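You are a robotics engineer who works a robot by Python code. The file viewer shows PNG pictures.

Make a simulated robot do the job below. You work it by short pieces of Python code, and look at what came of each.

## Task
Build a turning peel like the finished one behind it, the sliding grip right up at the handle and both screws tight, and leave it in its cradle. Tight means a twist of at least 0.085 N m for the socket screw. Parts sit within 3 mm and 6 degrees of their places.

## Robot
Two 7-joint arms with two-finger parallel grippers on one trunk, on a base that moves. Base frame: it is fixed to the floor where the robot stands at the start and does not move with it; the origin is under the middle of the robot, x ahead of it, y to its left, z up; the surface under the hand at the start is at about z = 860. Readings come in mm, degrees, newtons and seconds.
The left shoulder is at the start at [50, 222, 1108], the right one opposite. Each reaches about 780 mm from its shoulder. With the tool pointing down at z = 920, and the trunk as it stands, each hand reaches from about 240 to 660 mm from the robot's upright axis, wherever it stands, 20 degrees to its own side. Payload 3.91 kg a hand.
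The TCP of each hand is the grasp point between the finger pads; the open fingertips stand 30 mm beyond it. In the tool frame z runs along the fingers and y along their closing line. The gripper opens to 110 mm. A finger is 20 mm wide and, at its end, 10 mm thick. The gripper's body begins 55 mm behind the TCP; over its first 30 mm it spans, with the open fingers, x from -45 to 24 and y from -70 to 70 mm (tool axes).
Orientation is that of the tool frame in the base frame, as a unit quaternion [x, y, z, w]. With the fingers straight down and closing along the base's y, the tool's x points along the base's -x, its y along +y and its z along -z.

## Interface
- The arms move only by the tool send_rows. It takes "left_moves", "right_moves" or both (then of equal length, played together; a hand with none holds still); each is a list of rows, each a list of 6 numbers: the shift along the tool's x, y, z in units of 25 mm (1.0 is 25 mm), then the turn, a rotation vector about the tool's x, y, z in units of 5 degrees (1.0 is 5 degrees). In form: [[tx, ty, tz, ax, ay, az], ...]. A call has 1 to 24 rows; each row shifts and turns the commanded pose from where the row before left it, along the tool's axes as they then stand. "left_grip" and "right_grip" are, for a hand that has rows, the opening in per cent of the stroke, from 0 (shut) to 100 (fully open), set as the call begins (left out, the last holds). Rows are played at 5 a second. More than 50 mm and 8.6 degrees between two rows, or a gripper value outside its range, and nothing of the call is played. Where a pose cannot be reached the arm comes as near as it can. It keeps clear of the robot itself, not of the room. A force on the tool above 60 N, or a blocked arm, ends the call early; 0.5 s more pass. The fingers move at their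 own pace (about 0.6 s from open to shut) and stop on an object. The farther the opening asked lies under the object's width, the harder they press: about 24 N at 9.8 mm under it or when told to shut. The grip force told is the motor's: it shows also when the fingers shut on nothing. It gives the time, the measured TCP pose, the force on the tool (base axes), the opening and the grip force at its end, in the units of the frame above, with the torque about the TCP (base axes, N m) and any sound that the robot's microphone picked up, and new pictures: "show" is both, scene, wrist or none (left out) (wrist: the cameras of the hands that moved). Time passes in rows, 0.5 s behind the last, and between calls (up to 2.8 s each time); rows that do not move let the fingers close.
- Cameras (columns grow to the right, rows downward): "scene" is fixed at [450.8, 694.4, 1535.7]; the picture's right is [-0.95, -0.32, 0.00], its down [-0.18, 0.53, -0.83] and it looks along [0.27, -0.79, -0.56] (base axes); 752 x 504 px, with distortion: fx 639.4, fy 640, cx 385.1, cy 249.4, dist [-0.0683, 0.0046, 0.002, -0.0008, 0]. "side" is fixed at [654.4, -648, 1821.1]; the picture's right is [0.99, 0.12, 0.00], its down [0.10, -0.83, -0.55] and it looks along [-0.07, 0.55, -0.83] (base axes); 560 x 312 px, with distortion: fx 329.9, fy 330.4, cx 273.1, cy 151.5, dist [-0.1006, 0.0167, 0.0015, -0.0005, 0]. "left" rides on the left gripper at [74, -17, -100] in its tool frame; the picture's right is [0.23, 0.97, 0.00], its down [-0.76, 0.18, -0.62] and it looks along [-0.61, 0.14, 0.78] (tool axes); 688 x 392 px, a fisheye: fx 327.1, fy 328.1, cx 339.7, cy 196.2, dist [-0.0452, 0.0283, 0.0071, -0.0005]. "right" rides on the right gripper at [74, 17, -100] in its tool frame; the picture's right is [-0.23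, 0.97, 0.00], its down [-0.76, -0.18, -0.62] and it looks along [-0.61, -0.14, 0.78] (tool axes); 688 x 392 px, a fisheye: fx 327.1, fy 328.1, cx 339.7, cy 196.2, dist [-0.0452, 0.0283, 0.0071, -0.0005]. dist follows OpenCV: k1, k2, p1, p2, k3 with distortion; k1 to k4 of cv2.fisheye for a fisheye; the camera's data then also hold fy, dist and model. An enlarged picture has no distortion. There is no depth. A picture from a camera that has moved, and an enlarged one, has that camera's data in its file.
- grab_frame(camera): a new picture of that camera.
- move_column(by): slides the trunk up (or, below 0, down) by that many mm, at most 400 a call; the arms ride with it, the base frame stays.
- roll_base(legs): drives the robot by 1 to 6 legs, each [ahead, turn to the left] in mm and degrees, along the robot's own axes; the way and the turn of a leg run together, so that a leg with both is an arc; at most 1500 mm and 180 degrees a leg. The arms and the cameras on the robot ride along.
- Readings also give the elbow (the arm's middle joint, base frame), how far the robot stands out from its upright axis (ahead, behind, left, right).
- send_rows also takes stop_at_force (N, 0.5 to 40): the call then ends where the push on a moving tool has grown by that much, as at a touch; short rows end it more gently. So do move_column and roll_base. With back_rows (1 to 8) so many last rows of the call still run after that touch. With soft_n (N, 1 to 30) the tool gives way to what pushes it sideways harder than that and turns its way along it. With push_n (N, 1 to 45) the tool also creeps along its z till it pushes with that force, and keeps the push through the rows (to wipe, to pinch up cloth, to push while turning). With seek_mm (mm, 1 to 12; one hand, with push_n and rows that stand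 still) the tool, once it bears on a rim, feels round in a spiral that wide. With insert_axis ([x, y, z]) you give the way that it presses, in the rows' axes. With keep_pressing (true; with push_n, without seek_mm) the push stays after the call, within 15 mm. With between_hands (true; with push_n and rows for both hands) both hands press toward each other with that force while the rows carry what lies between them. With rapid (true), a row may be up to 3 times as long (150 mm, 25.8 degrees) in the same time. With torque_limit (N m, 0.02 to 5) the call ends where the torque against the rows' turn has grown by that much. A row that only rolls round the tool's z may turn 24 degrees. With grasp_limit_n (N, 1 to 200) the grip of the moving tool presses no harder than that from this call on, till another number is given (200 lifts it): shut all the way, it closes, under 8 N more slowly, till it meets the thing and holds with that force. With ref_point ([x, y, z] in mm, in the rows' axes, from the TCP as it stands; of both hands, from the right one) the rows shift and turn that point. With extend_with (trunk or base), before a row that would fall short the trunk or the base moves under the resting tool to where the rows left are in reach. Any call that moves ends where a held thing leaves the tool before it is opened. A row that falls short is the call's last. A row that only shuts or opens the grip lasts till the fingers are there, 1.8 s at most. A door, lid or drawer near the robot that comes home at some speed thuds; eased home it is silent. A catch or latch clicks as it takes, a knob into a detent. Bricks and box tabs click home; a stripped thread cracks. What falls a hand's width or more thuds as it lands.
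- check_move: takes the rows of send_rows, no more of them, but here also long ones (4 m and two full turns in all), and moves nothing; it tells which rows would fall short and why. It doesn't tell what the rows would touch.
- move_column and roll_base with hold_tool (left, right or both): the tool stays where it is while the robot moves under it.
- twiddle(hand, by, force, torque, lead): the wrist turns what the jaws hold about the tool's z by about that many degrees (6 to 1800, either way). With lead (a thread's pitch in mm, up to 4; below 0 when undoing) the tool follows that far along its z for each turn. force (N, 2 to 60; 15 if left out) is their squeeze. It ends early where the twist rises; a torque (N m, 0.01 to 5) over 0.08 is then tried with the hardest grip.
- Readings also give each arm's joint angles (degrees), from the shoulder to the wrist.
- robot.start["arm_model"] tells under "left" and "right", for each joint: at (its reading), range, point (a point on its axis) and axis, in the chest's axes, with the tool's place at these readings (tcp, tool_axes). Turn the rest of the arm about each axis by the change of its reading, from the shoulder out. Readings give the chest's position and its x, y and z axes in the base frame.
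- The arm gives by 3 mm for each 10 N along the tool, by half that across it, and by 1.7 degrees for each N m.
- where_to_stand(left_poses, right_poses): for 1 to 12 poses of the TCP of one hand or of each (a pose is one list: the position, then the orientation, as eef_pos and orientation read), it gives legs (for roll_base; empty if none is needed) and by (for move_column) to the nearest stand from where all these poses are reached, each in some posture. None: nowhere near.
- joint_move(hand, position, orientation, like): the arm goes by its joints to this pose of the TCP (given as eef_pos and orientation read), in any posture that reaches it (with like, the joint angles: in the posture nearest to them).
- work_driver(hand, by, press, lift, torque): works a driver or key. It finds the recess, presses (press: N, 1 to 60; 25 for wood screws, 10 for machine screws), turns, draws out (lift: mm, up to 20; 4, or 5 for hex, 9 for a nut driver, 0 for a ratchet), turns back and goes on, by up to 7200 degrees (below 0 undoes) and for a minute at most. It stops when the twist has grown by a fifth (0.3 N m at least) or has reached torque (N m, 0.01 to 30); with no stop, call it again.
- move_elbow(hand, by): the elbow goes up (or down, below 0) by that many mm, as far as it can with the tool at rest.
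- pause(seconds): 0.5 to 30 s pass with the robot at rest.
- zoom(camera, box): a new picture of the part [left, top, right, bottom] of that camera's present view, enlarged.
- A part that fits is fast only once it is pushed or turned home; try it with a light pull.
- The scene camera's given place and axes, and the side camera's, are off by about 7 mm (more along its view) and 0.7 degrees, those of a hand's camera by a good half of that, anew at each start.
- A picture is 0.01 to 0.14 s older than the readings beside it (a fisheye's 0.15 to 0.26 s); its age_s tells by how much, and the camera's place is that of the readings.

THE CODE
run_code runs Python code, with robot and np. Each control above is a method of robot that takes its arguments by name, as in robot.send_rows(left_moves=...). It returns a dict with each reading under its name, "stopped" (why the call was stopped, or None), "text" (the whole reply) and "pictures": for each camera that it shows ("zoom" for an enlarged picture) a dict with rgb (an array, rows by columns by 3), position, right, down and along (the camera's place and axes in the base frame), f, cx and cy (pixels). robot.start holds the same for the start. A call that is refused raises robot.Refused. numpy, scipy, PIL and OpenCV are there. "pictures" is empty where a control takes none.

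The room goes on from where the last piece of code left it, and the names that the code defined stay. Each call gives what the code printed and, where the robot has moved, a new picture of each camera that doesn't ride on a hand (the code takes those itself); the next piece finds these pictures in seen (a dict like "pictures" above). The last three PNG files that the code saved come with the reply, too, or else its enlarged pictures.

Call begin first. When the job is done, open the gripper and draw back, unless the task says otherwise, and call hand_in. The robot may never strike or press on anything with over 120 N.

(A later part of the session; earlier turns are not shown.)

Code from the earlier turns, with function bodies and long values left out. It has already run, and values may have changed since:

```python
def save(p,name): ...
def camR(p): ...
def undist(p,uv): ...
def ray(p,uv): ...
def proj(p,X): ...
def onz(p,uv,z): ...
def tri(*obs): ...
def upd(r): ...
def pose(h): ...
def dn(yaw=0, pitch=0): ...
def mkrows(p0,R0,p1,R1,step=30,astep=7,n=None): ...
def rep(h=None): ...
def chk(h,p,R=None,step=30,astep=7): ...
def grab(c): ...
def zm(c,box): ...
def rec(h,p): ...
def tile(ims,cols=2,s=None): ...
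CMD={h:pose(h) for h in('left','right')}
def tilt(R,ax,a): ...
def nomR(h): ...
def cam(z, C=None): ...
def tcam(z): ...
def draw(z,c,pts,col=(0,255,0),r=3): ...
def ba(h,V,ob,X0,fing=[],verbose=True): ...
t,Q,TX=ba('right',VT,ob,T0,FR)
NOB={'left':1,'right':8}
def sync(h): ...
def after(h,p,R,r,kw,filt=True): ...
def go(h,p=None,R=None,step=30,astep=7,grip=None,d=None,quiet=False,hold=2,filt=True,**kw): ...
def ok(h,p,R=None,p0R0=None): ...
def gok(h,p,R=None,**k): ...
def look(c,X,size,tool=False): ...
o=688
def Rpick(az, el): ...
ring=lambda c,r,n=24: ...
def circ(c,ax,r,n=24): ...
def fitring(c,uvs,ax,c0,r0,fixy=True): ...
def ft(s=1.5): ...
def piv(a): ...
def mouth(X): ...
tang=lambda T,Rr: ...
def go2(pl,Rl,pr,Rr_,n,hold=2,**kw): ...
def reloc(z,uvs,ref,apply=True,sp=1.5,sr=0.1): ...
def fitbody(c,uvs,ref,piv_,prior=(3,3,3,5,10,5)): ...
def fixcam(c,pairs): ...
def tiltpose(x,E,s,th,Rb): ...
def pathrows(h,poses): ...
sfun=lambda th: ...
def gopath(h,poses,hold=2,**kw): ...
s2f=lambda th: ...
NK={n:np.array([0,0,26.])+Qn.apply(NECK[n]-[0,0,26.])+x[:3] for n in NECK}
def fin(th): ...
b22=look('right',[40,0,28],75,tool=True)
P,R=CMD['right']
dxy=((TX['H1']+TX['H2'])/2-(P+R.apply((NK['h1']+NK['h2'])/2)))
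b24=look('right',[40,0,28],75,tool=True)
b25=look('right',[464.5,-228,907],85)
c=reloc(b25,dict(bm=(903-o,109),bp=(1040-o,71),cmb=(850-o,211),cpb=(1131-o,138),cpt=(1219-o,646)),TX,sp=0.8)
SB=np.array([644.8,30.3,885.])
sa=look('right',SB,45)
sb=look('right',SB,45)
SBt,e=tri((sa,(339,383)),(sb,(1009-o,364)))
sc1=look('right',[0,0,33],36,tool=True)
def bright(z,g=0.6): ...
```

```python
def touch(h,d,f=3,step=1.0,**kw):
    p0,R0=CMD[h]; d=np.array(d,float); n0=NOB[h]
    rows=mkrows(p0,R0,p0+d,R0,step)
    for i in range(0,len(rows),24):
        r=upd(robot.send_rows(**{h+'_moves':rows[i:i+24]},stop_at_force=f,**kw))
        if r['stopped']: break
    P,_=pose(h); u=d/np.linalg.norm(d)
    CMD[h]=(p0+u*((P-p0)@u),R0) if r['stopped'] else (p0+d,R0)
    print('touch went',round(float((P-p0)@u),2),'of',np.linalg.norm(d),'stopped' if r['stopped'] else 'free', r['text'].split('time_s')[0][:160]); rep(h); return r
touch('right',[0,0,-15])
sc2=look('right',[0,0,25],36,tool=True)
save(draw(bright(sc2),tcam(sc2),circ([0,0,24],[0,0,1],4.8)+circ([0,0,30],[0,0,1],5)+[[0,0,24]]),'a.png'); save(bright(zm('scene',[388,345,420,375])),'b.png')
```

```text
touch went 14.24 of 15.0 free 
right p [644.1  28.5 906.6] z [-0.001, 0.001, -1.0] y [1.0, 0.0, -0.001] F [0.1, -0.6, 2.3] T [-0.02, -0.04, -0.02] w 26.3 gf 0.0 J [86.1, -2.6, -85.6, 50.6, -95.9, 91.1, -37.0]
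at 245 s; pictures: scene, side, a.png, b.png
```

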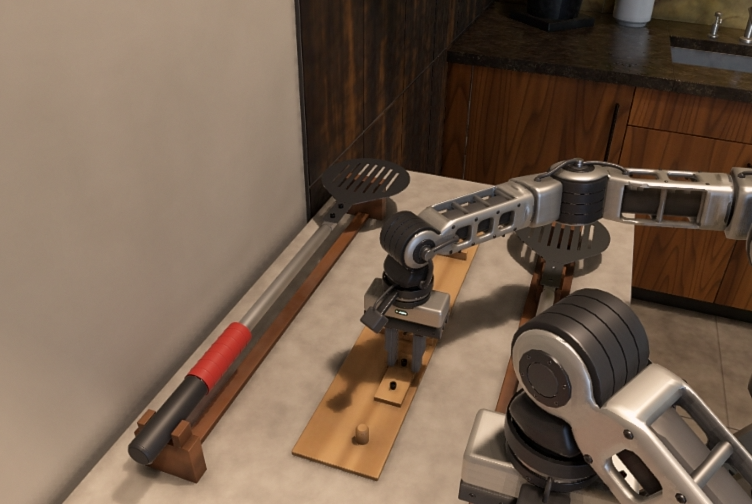

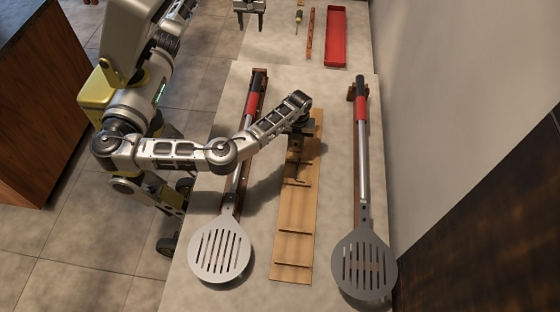

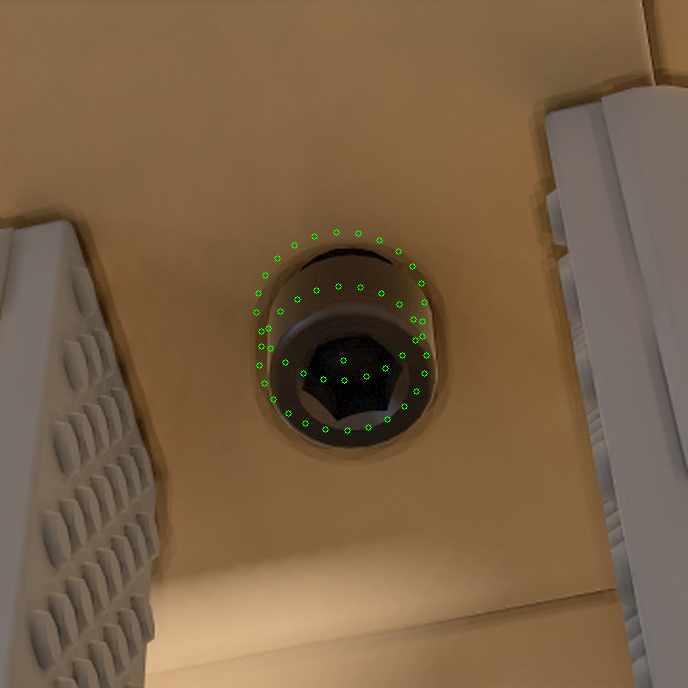

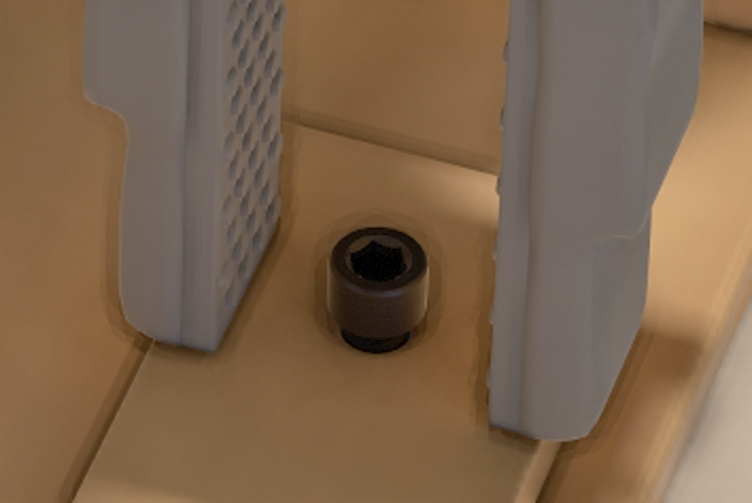

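```python
for zz in(20.5,21,21.5,22): print(onz(tcam(sc2),(352,379),zz))
q=onz(tcam(sc2),(352,379),21.0)
dd=CMD['right'][1].apply([q[0],q[1],0])
go('right',d=dd+[0,0,0.7+4.0],step=2,filt=False)
go('right',grip=0,hold=5,filt=False)
sc3=look('right',[0,0,28],36,tool=True)
go('right',d=[0,0,22],step=2,filt=False)
go('right',d=[0,0,30],step=10)
sc4=look('right',[0,0,28],36,tool=True)
save(tile([draw(bright(z),tcam(z),circ([0,0,25],[0,0,1],4.8)+[[0,0,25]]) for z in(sc3,sc4)]),'a.png'); save(bright(look('scene',CMD['right'][0]+[-4,-5,-48],55)),'b.png')
```

```text
[ 0.7   0.61 20.5 ]
[ 0.4   0.56 21.  ]
[ 0.1   0.51 21.5 ]
[-0.2   0.46 22.  ]
right p [647.1  30.6 910.3] z [-0.001, 0.001, -1.0] y [1.0, 0.0, -0.001] F [-0.6, 0.0, -0.2] T [0.02, 0.03, 0.02] w 26.3 gf 0.0 J [86.5, -2.8, -85.4, 50.1, -95.6, 91.4, -37.3]
right p [647.1  30.6 910.3] z [-0.001, 0.001, -1.0] y [1.0, 0.0, -0.001] F [-0.4, -0.2, 0.1] T [0.01, 0.01, 0.02] w 9.0 gf 23.9 J [86.5, -2.8, -85.4, 50.1, -95.6, 91.4, -37.3]
right p [644.7  29.9 930.8] z [-0.003, 0.003, -1.0] y [1.0, 0.0, -0.003] F [-0.1, -0.7, 0.9] T [0.0, -0.03, -0.03] w 9.0 gf 24.3 J [88.6, -2.8, -84.5, 50.2, -94.6, 93.4, -37.2]
right p [646.1  29.  960.7] z [-0.003, 0.003, -1.0] y [1.0, 0.0, -0.003] F [0.0, -0.5, -0.1] T [-0.01, -0.01, 0.0] w 9.0 gf 24.0 J [91.5, -3.2, -83.1, 49.5, -93.1, 96.2, -37.5]
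at 252 s; pictures: scene, side, a.png, b.png
```

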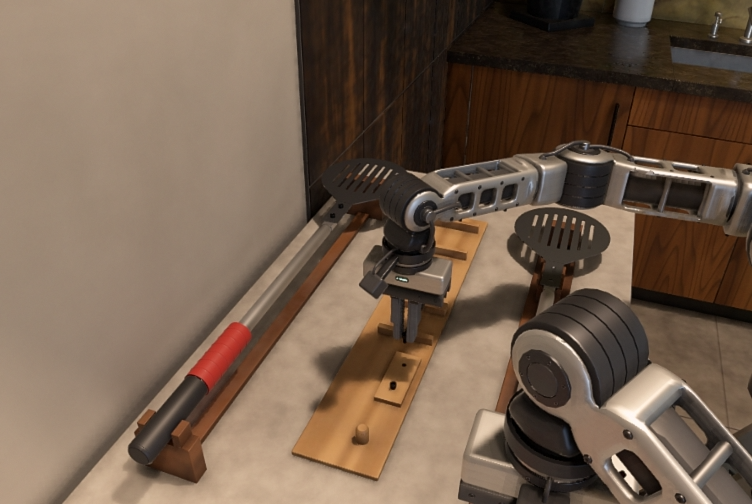

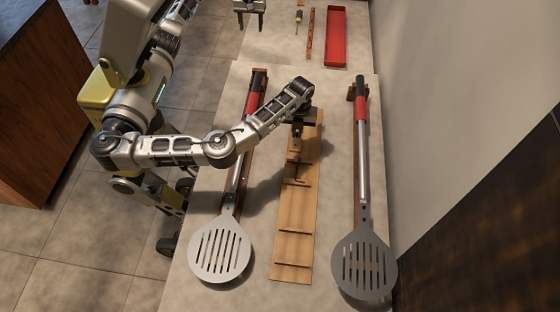

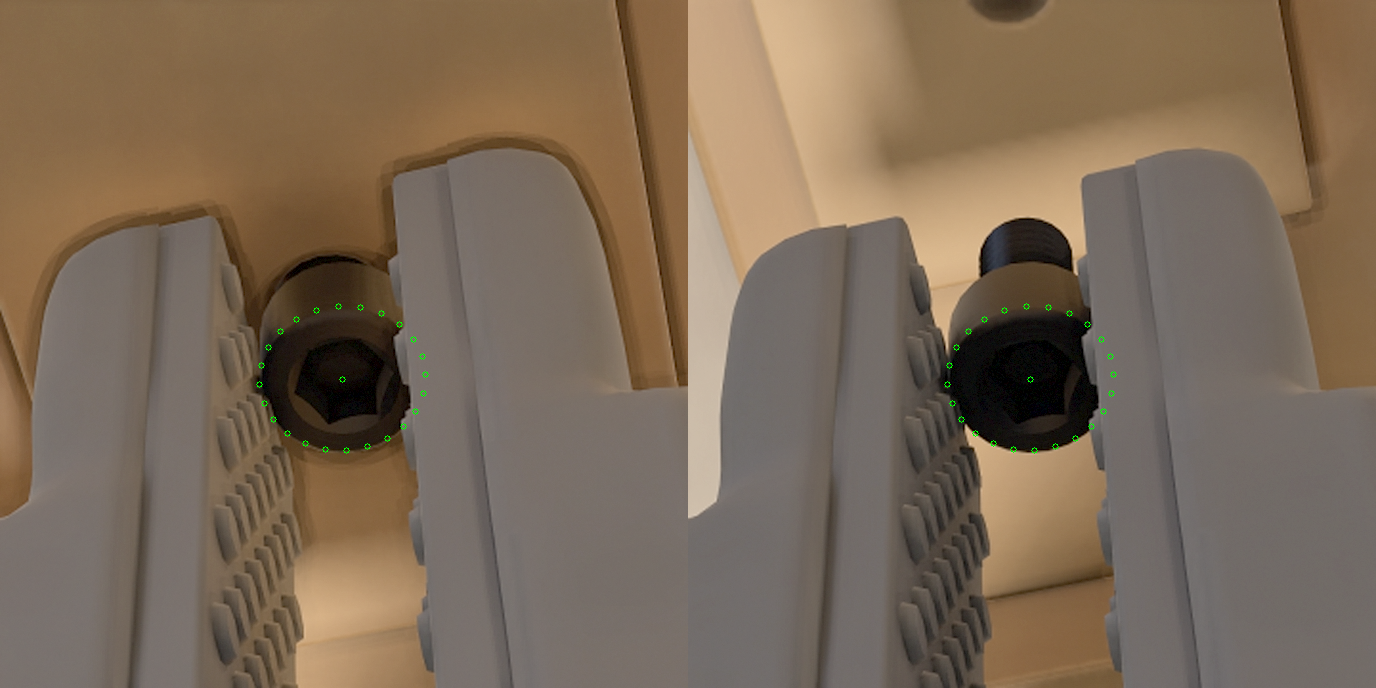

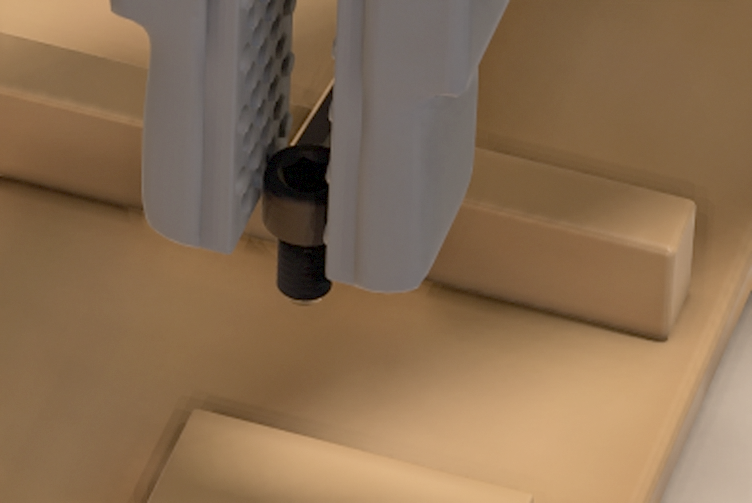

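```python
for zz in(38,39,40,41,42): print(zz,onz(tcam(sc4),(1026-o,218),zz),onz(tcam(sc4),(980-o,258),zz),onz(tcam(sc4),(1072-o,256),zz))
gok('right',[560,-120,1000],dn(-90))
H2=np.array([464.6,-255.6,907.5]); H1=np.array([464.5,-217.8,907.5])
gok('right',H2+[0,0,70],dn(-90))
gok('right',H2+[0,0,46],dn(-90),step=5)
a1=look('right',[40,0,46],85,tool=True); a2=look('right',[0,0,40],36,tool=True)
save(tile([draw(a1,a1,[TX[k] for k in('bm','bp','cmb','cpb')]+[H1]),draw(bright(a2),a2,ring(H2,3.6))]),'a.png')
```

```text
38 [ 3.53  0.82 38.  ] [ 1.54 -2.52 38.  ] [ 0.36  3.02 38.  ]
39 [ 3.03  0.73 39.  ] [ 1.02 -2.63 39.  ] [-0.17  2.95 39.  ]
40 [ 2.52  0.64 40.  ] [ 0.5  -2.75 40.  ] [-0.7   2.88 40.  ]
41 [ 2.01  0.55 41.  ] [-0.02 -2.86 41.  ] [-1.23  2.8  41.  ]
42 [ 1.51  0.46 42.  ] [-0.54 -2.97 42.  ] [-1.75  2.73 42.  ]
right p [ 560.1 -120.6 1000.5] z [-0.001, 0.001, -1.0] y [1.0, 0.0, -0.001] F [-0.4, -0.2, 0.4] T [0.01, 0.0, -0.01] w 9.0 gf 24.1 J [93.7, 32.5, -80.1, 95.9, -85.4, 101.5, -25.9]
right p [ 464.9 -254.9  977.5] z [0.0, 0.0, -1.0] y [1.0, 0.0, 0.0] F [0.3, -0.3, -0.9] T [-0.01, 0.0, 0.02] w 9.0 gf 24.0 J [88.9, 65.7, -76.6, 123.5, -83.4, 100.5, -31.7]
right p [ 464.8 -255.7  953.1] z [0.0, 0.003, -1.0] y [1.0, 0.0, 0.0] F [0.7, -0.1, -0.8] T [0.02, 0.0, 0.04] w 9.0 gf 24.1 J [85.5, 66.4, -78.9, 124.3, -87.4, 96.8, -32.2]
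at 257 s; pictures: scene, side, a.png
```

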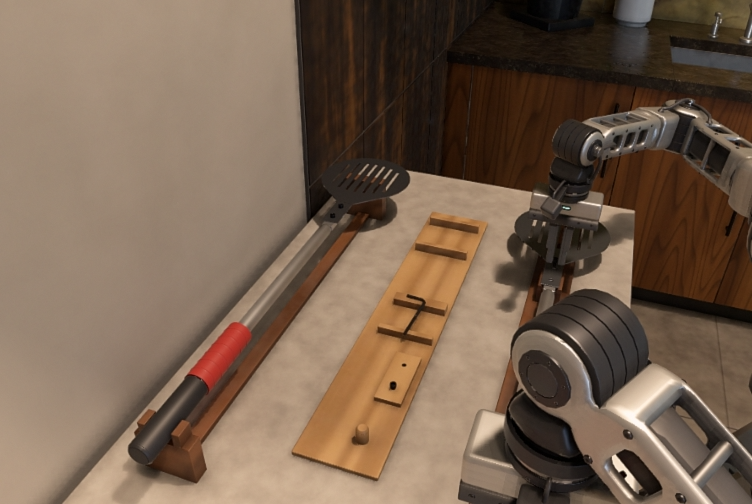

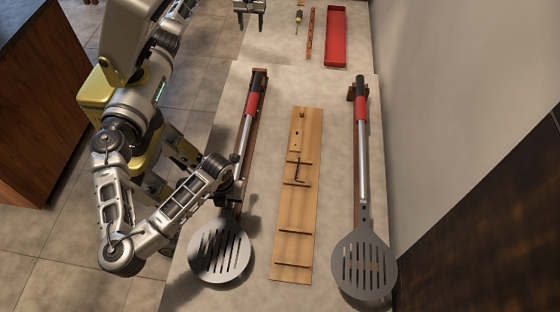

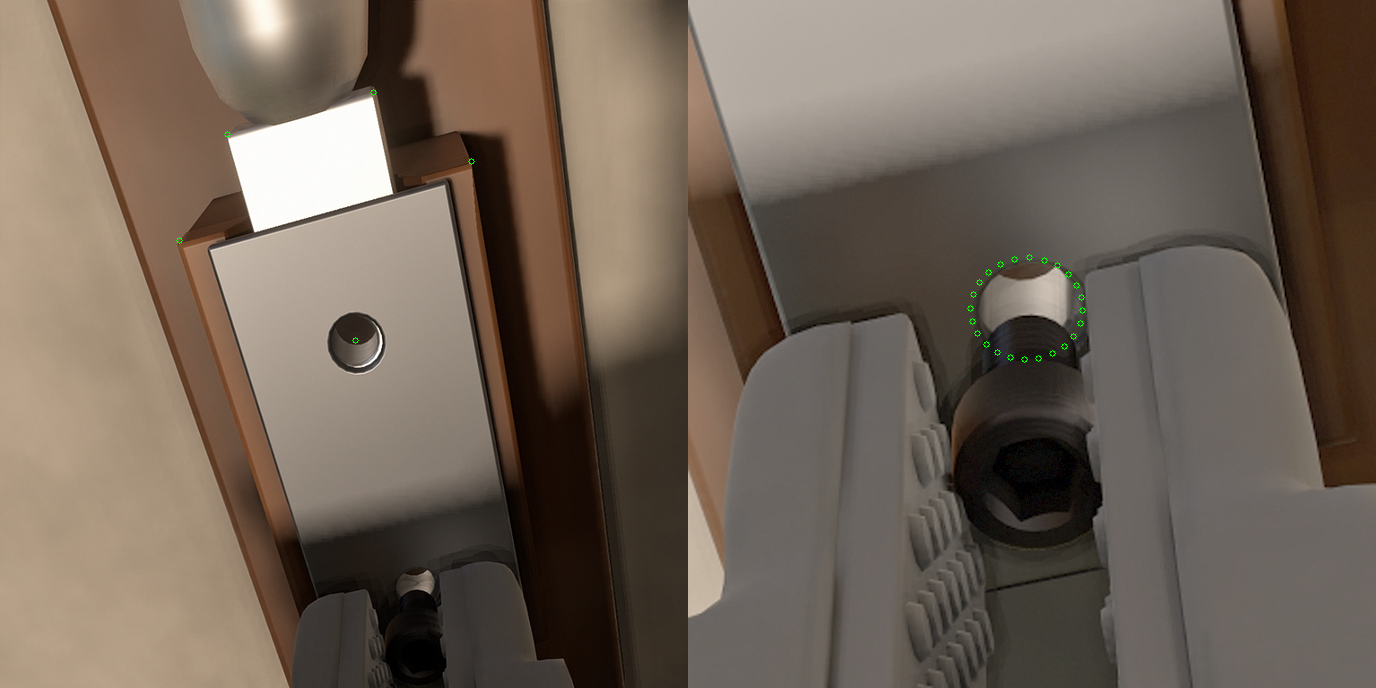

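```python
go('right',d=[0.2,-0.1,-3],step=2,filt=False,quiet=True)
touch('right',[0,0,-12],f=3,step=0.7); print(CMD['right'][0])
print(ft(1))
a3=look('right',[0,0,36],36,tool=True)
save(tile([bright(a2),bright(a3)]),'a.png'); save(bright(zm('scene',[538,252,570,286])),'b.png')
```

```text
touch went 5.97 of 12.0 stopped 
right p [ 466.5 -255.7  944.5] z [0.0, 0.0, -1.0] y [1.0, 0.0, 0.0] F [-0.4, -0.4, 1.0] T [0.03, 0.02, 0.0] w 9.0 gf 23.8 J [84.1, 66.6, -79.5, 124.5, -88.9, 95.6, -32.3]
STOPPED stopped in row 14 (right hand): the force on the tool changed by as much as was asked; the commanded pose now lies on the row's line, as far along as the tool got
[ 464.81 -255.71  944.5 ]
{'left': (array([ 1. , -0.2, -0.6]), array([-0.01, -0.03,  0.  ])), 'right': (array([-0.1,  0.5,  0.4]), array([ 0.03, -0.02, -0.02]))}
at 262 s; pictures: scene, side, a.png, b.png
```

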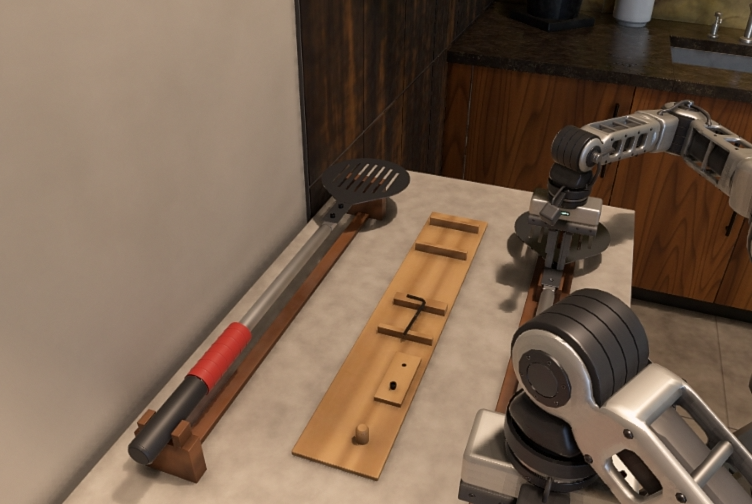

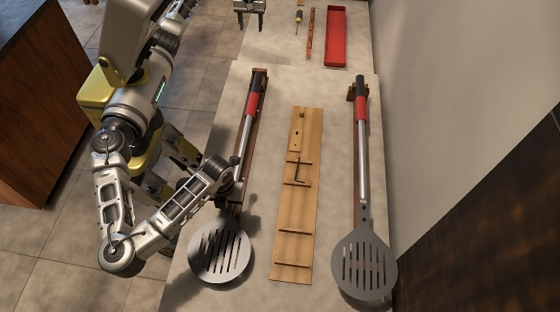

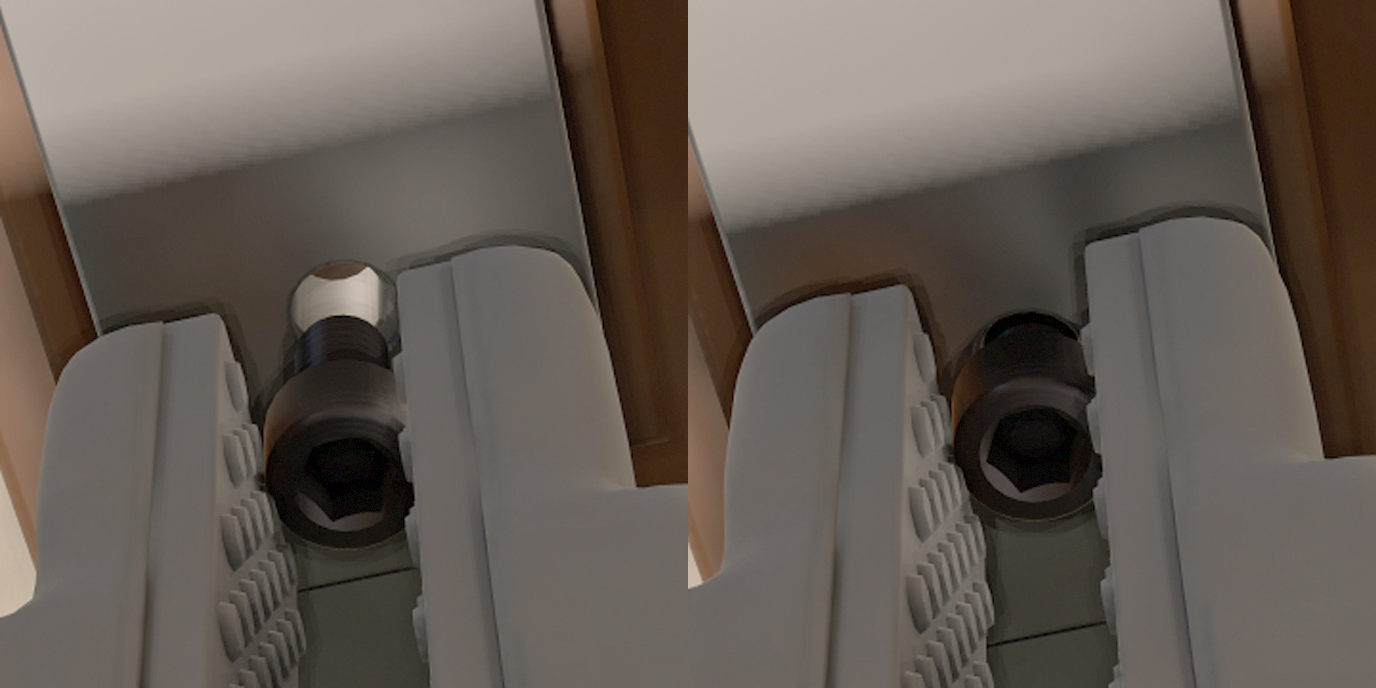

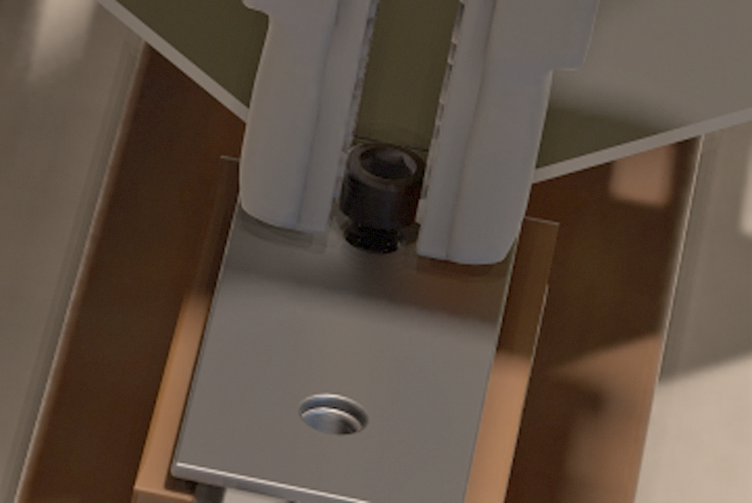

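```python
for zz in(33,34,35,36,37): print(zz,onz(tcam(a3),(1031-o,311),zz))
go('right',d=[0,0,-0.7],filt=False)
r=upd(robot.twiddle(hand='right',by=540,force=15,lead=1.0)); print(r['text']); sync('right')
a4=look('right',[0,0,30],36,tool=True)
save(tile([bright(a3),bright(a4)]),'a.png'); save(bright(zm('scene',[538,252,570,286])),'b.png')
```

```text
33 [ 4.5   0.98 33.  ]
34 [ 3.99  0.89 34.  ]
35 [ 3.47  0.8  35.  ]
36 [ 2.95  0.71 36.  ]
37 [ 2.44  0.62 37.  ]
right p [ 466.5 -255.7  944.5] z [0.0, 0.0, -1.0] y [1.0, 0.0, 0.0] F [0.0, -0.1, 2.4] T [-0.02, 0.0, -0.02] w 9.0 gf 23.7 J [84.1, 66.6, -79.5, 124.4, -88.9, 95.6, -32.3]
time_s: 288.3
left_eef_pos: [430.2, 400.3, 1099.9]
left_orientation: [-0.706, 0.708, 0.0, -0.001]
left_force: [-0.8, 0.1, -0.5]
left_mean force: [-0.1, -0.02, -0.2]
left_ft_torque: [0.04, -0.03, 0.01]
left_grip_width: 60.8
left_grip_force: 0.1
left_joint angles: [152.3, 81.7, -122.3, 110.3, -71.4, 114.7, -59.9]
left_elbow: [197.3, 514.3, 1165.1]
right_eef_pos: [466.1, -255.1, 941.9]
right_orientation: [-0.705, 0.71, 0.0, -0.003]
right_force: [0.3, 0.2, 0.9]
right_mean force: [0.0, 0.1, -0.04]
right_ft_torque: [-0.02, 0.0, -0.03]
right_grip_width: 16.1
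right_grip_force: 0.1
right_joint angles: [60.4, 61.6, -52.3, 124.4, -95.2, 107.1, 148.0]
right_elbow: [300.4, -474.2, 1048.8]
trunk travel left (down, up): [-357.0, 125.0]
robot x, y, heading: [111.5, -0.8, 0.1]
stands out: [413.0, 293.0, 577.0, 547.0]
chest position: [110.5, -1.1, 1116.1]
chest axes: [[1.0, 0.0, 0.0], [0.0, 1.0, 0.0], [0.0, 0.0, 1.0]]
fingers rolled: 540.0
strokes: 4
at 288 s; pictures: scene, side, a.png, b.png
```

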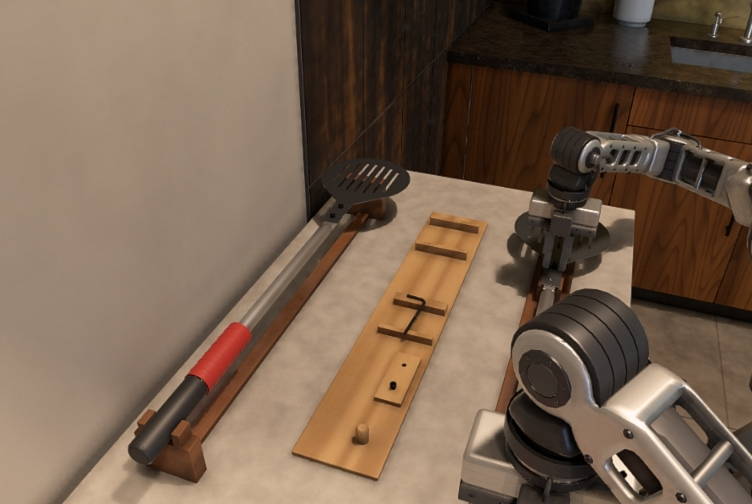

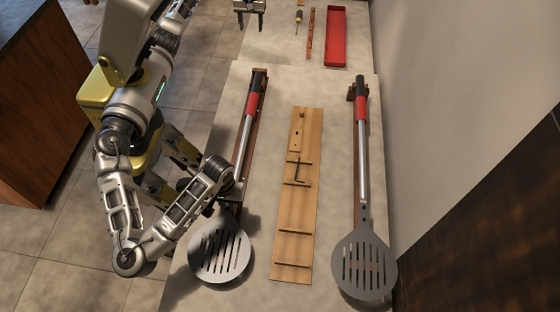

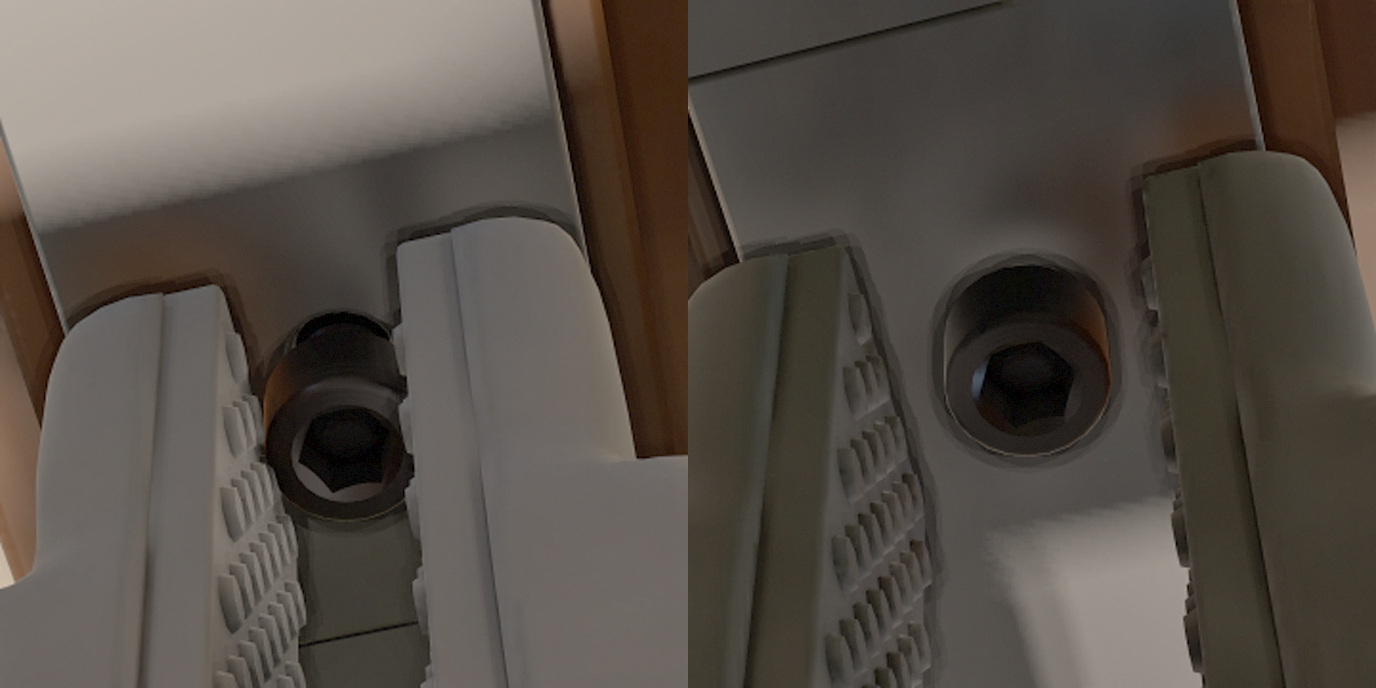

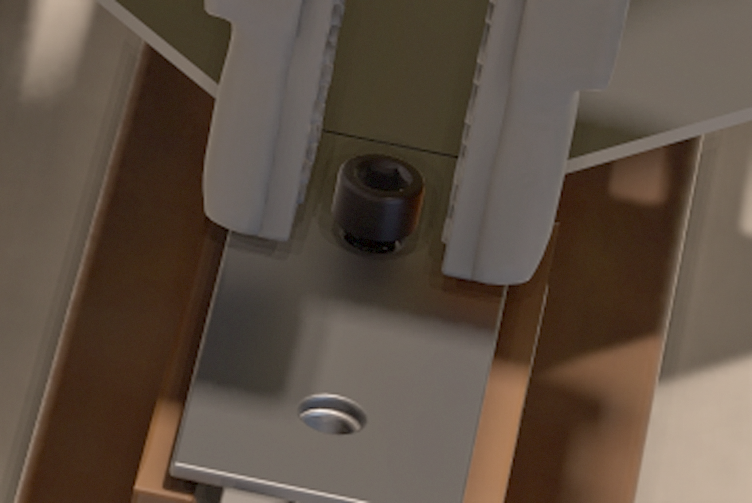

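```python
go('right',d=[0,0,35],step=10)
gok('right',H2+[0,0,70],dn(-180)); gok('right',H2+[0,0,70],dn(-90),grip=24)
a5=look('right',[464.5,-228,907],85)
SA=np.array([644.6,78.5,885.6])
gok('right',[560,-100,1000],dn(-90))
gok('right',SA+[0,0,80],dn(-90))
gok('right',SA+[0,0,45],dn(0),step=10)
sb=look('right',SA,45)
gok('right',SA+[0,0,45],dn(-90),step=10)
sa=look('right',SA,45)
save(tile([draw(bright(sa),sa,ring(SA,4.8)),draw(bright(sb),sb,ring(SA,4.8))]),'a.png'); save(a5,'b.png')
```

```text
right p [ 466.1 -254.2  977. ] z [-0.004, -0.004, -1.0] y [-1.0, 0.007, 0.004] F [-0.4, 1.0, -0.5] T [-0.01, 0.03, -0.01] w 16.1 gf 0.0 J [73.4, 62.3, -57.7, 123.0, -86.9, 109.0, 149.6]
right p [ 465.9 -256.8  977.6] z [0.002, -0.002, -1.0] y [-0.0, -1.0, 0.002] F [-0.3, -0.8, -0.3] T [0.01, -0.01, -0.02] w 16.1 gf 0.0 J [74.3, 63.1, -59.5, 123.6, -86.9, 107.7, 59.0]
right p [ 463.9 -255.5  977.3] z [0.004, -0.001, -1.0] y [1.0, 0.0, 0.004] F [-0.5, 0.0, -1.0] T [0.01, -0.01, -0.01] w 26.1 gf 0.1 J [75.1, 63.7, -60.7, 123.9, -86.8, 106.8, -31.1]
right p [ 559.6 -100.3  997.1] z [0.001, -0.004, -1.0] y [1.0, -0.001, 0.001] F [0.9, 0.5, 0.0] T [0.02, 0.01, 0.02] w 26.1 gf 0.0 J [96.0, 29.3, -82.5, 94.4, -83.9, 100.1, -23.9]
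right p [644.6  78.6 966.5] z [-0.001, -0.004, -1.0] y [1.0, -0.001, -0.001] F [0.4, 0.2, 0.2] T [-0.01, 0.03, 0.0] w 26.1 gf 0.0 J [94.7, -15.9, -86.5, 32.0, -89.5, 95.1, -41.8]
right p [646.   77.5 929.9] z [-0.004, 0.002, -1.0] y [0.0, 1.0, 0.002] F [-0.4, -0.7, -0.1] T [0.02, -0.03, -0.02] w 26.1 gf 0.0 J [91.0, -14.8, -88.3, 34.1, -90.3, 91.6, -131.0]
right p [646.1  77.4 930.3] z [0.001, 0.004, -1.0] y [1.0, -0.001, 0.001] F [1.0, 0.2, 0.4] T [-0.01, 0.03, 0.01] w 26.1 gf 0.1 J [91.2, -14.6, -88.6, 34.6, -90.1, 91.4, -40.6]
at 306 s; pictures: scene, side, a.png, b.png
```

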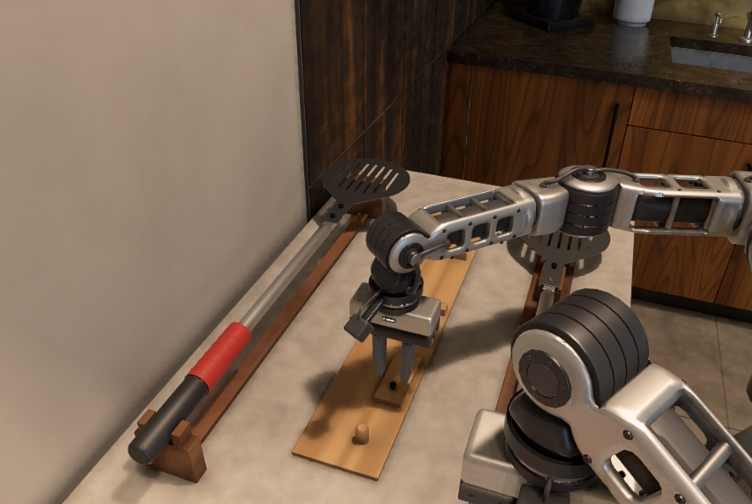

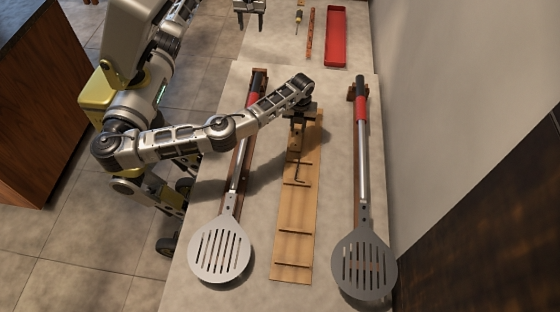

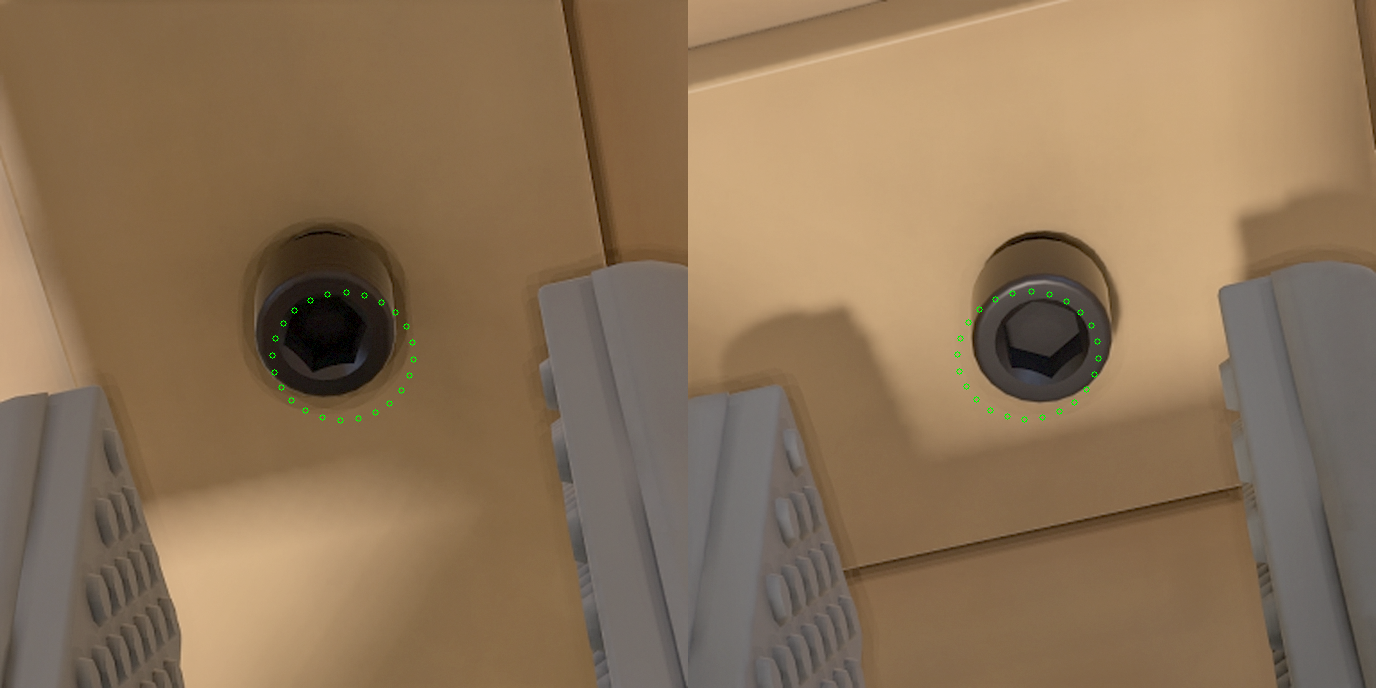

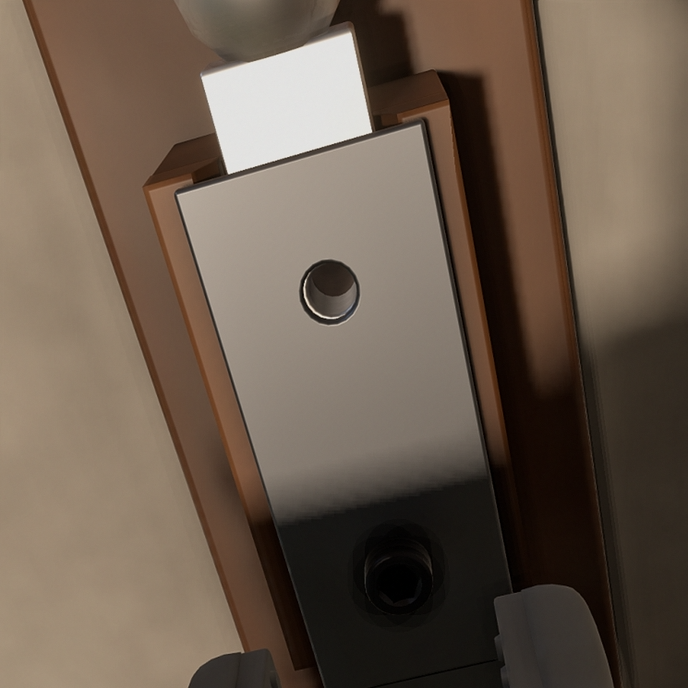

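```python
SAt,e=tri((sa,(326,335)),(sb,(1042-o,338))); print(SAt,e)
gok('right',[SAt[0],SAt[1],SAt[2]+30],dn(-90),step=5,filt=False)
touch('right',[0,0,-13],f=2.5,step=0.7); print(CMD['right'][0])
sc2=look('right',[0,0,25],36,tool=True)
save(draw(bright(sc2),tcam(sc2),circ([0,0,21],[0,0,1],4.8)+[[0,0,21]]),'a.png')
```

```text
[643.85  79.79 884.72] [0.14 0.14]
right p [646.7  77.5 914.2] z [0.0, 0.006, -1.0] y [1.0, -0.001, -0.0] F [0.8, -0.2, 0.0] T [-0.02, 0.0, -0.01] w 26.1 gf 0.1 J [89.6, -14.7, -89.4, 34.6, -90.7, 89.9, -40.7]
touch went 9.22 of 13.0 stopped 
right p [645.5  79.5 905.5] z [0.0, 0.006, -1.0] y [1.0, -0.001, -0.0] F [0.1, -0.2, 0.5] T [0.0, 0.0, -0.03] w 26.0 gf 0.1 J [88.7, -14.8, -89.8, 34.5, -91.0, 89.1, -40.6]
STOPPED stopped in row 16 (right hand): the force on the tool changed by as much as was asked; the commanded pose now lies on the row's line, as far along as the tool got
[643.85  79.79 905.5 ]
at 311 s; pictures: scene, side, a.png
```

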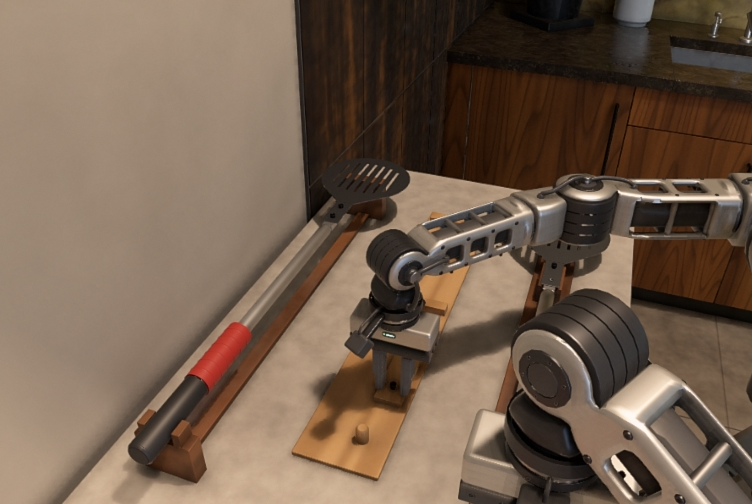

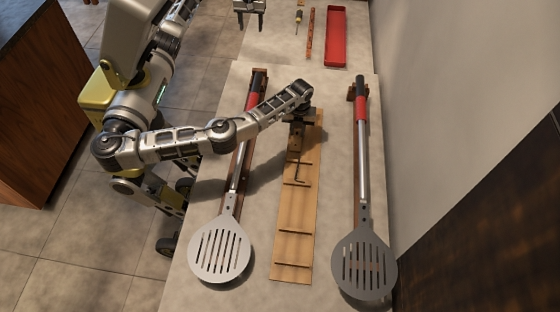

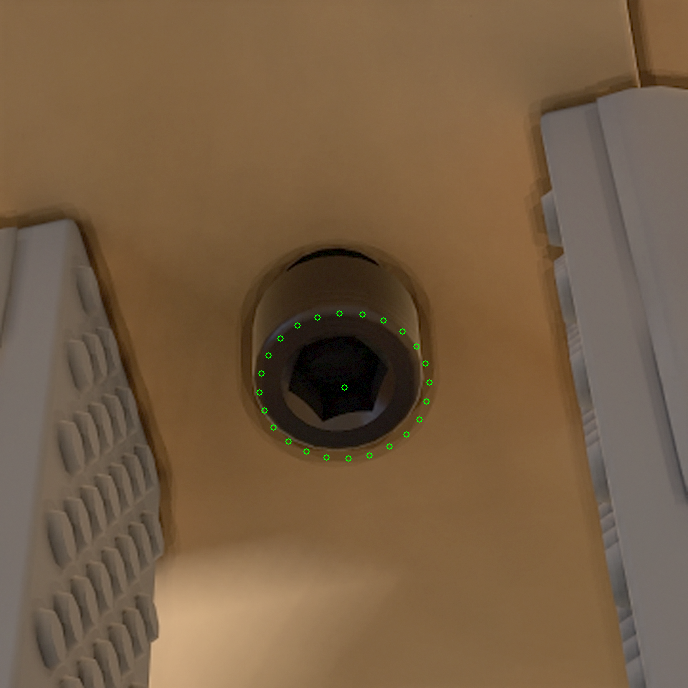

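```python
q=onz(tcam(sc2),(337,380),21.0); print(q)
go('right',d=CMD['right'][1].apply([q[0]*0.7,q[1],0])+[0,0,4.0],step=2,filt=False)
go('right',grip=0,hold=5,filt=False)
go('right',d=[0,0,22],step=2,filt=False)
go('right',d=[0,0,30],step=10)
sc5=look('right',[0,0,28],36,tool=True)
gok('right',[560,-100,1000],dn(-90))
gok('right',H1+[0,0,70],dn(-90))
gok('right',H1+[0,0,46],dn(-90),step=5)
a1=look('right',[15,0,46],70,tool=True); a2=look('right',[0,0,40],36,tool=True)
save(tile([draw(a1,a1,[TX[k] for k in('bm','bp','cmb','cpb')]+[H1]),draw(bright(a2),a2,ring(H1,3.6))]),'a.png'); save(draw(bright(sc5),tcam(sc5),circ([0,0,25],[0,0,1],4.8)+circ([0,0,39.3],[0,0,1],2.85)),'b.png')
```

```text
[ 0.54 -0.28 21.  ]
right p [644.7  81.  910.4] z [0.0, 0.006, -1.0] y [1.0, -0.001, -0.0] F [-0.4, -0.5, -0.6] T [0.03, 0.04, 0.0] w 26.1 gf 0.0 J [89.1, -14.9, -89.6, 34.5, -90.8, 89.5, -40.6]
right p [644.7  81.  910.4] z [0.0, 0.006, -1.0] y [1.0, -0.001, -0.0] F [-0.2, 0.0, 0.5] T [0.01, 0.0, -0.01] w 9.3 gf 23.9 J [89.1, -14.9, -89.6, 34.5, -90.8, 89.5, -40.6]
right p [645.8  79.8 932.7] z [0.0, 0.006, -1.0] y [1.0, -0.001, -0.0] F [0.1, -0.9, 0.0] T [0.01, -0.03, 0.0] w 9.3 gf 24.0 J [91.4, -14.9, -88.6, 34.3, -89.9, 91.5, -40.7]
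right p [644.4  80.4 962.3] z [0.0, 0.006, -1.0] y [1.0, -0.001, -0.0] F [0.3, 0.3, 0.7] T [0.03, -0.02, 0.01] w 9.3 gf 23.4 J [94.5, -15.4, -87.3, 33.1, -88.7, 94.3, -41.2]
right p [ 561.4  -99.6 1000.8] z [0.0, 0.006, -1.0] y [1.0, 0.0, 0.0] F [0.0, 0.7, -0.4] T [0.01, 0.0, -0.02] w 9.3 gf 23.7 J [96.5, 29.5, -82.8, 94.4, -83.4, 99.7, -24.1]
right p [ 464.4 -217.7  976.7] z [-0.003, -0.006, -1.0] y [1.0, -0.003, -0.003] F [-0.4, -0.3, -0.3] T [0.01, 0.04, 0.01] w 9.3 gf 24.2 J [92.9, 58.9, -80.5, 123.7, -82.0, 99.5, -24.4]
right p [ 466.2 -217.5  954.2] z [-0.0, -0.006, -1.0] y [1.0, -0.003, 0.0] F [0.6, -0.2, -0.7] T [0.03, -0.02, -0.01] w 9.3 gf 23.7 J [90.1, 59.4, -82.0, 124.4, -85.4, 96.9, -24.6]
at 323 s; pictures: scene, side, a.png, b.png
```

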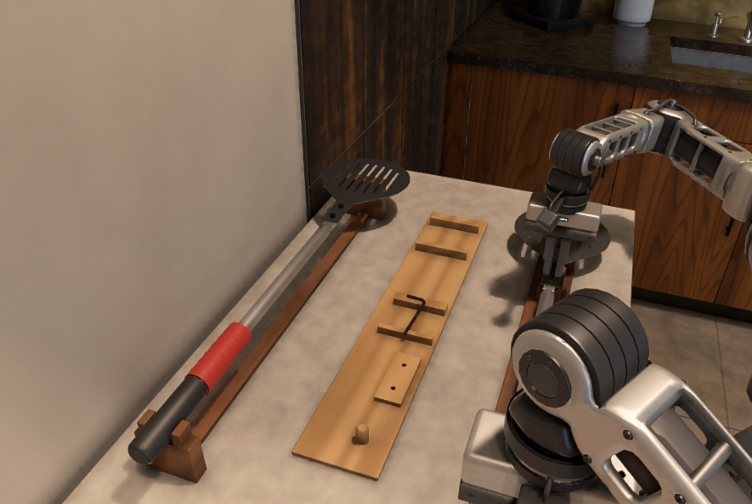

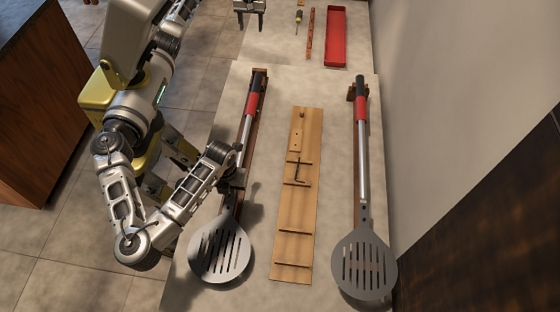

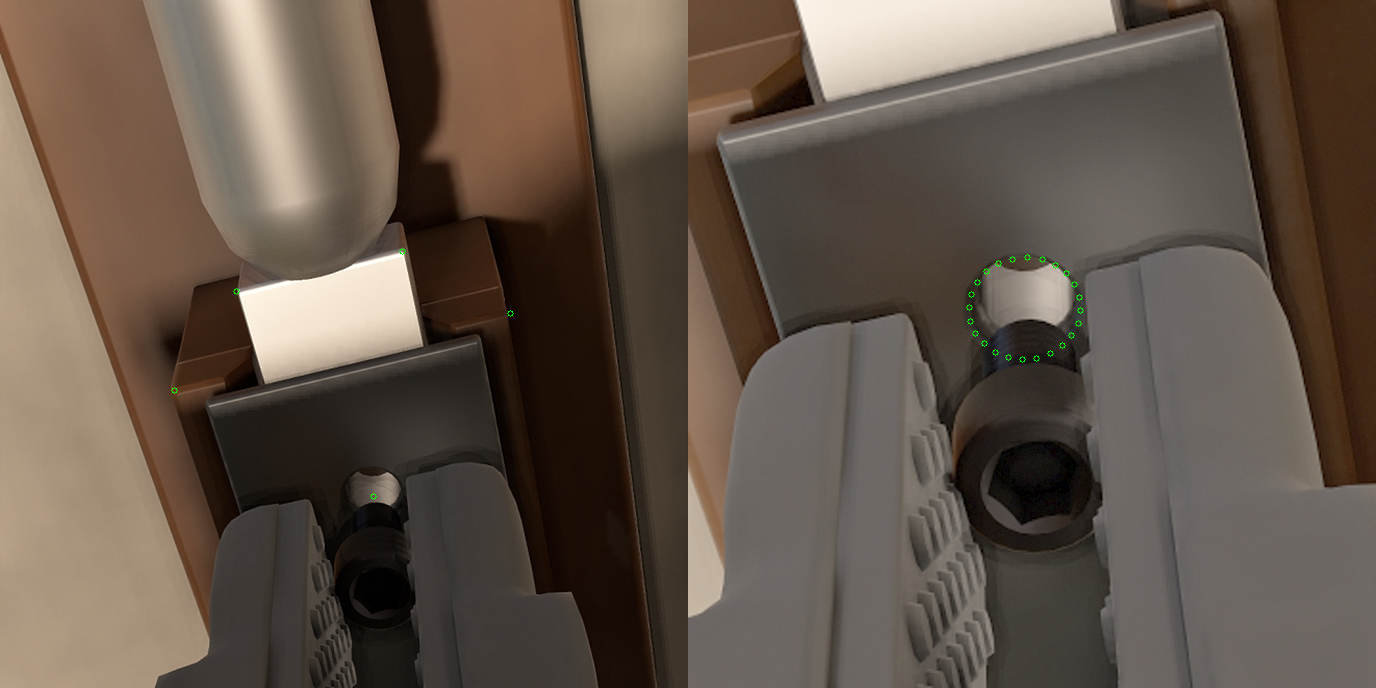

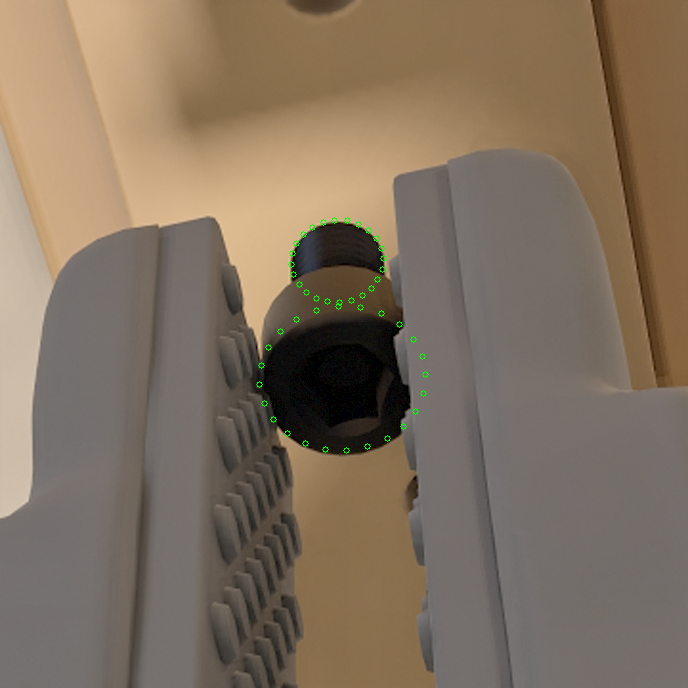

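```python
go('right',d=[0.0,0.15,-3],step=2,filt=False,quiet=True)
touch('right',[0,0,-12],f=3,step=0.7); print(CMD['right'][0])
a3=look('right',[0,0,36],36,tool=True); s_a=zm('scene',[538,256,570,290])
if CMD['right'][0][2]<945.3:
    go('right',d=[0,0,-0.7],filt=False)
    r=upd(robot.twiddle(hand='right',by=720,force=15,lead=1.0)); print(r['text'].split('chest axes')[1], r['stopped']); sync('right'); rep('right')
a4=look('right',[0,0,30],36,tool=True)
save(tile([bright(a3),bright(a4)]),'a.png'); save(tile([bright(s_a),bright(zm('scene',[538,256,570,290]))]),'b.png')
```

```text
touch went 5.96 of 12.0 stopped 
right p [ 465.9 -218.7  944.6] z [0.001, -0.004, -1.0] y [1.0, 0.0, 0.001] F [0.0, 0.5, 0.2] T [0.01, -0.04, 0.02] w 9.3 gf 23.8 J [88.7, 59.4, -82.7, 124.7, -87.1, 95.8, -24.5]
STOPPED stopped in row 14 (right hand): the force on the tool changed by as much as was asked; the commanded pose now lies on the row's line, as far along as the tool got
[ 464.64 -217.62  944.6 ]
right p [ 465.8 -218.7  944.5] z [0.001, -0.004, -1.0] y [1.0, 0.0, 0.001] F [-0.7, -1.1, 3.3] T [-0.01, 0.0, -0.02] w 9.3 gf 23.9 J [88.7, 59.4, -82.7, 124.7, -87.1, 95.8, -24.5]
: [[1.0, 0.0, 0.0], [0.0, 1.0, 0.0], [0.0, 0.0, 1.0]]
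fingers rolled: 720.0
strokes: 6 None
right p [ 464.9 -218.1  942.2] z [-0.001, 0.001, -1.0] y [1.0, -0.02, -0.001] F [0.2, 0.2, -0.6] T [-0.02, -0.02, 0.0] w 16.2 gf 0.0 J [67.8, 56.1, -58.8, 124.9, -93.0, 107.1, -23.8]
at 370 s; pictures: scene, side, a.png, b.png
```

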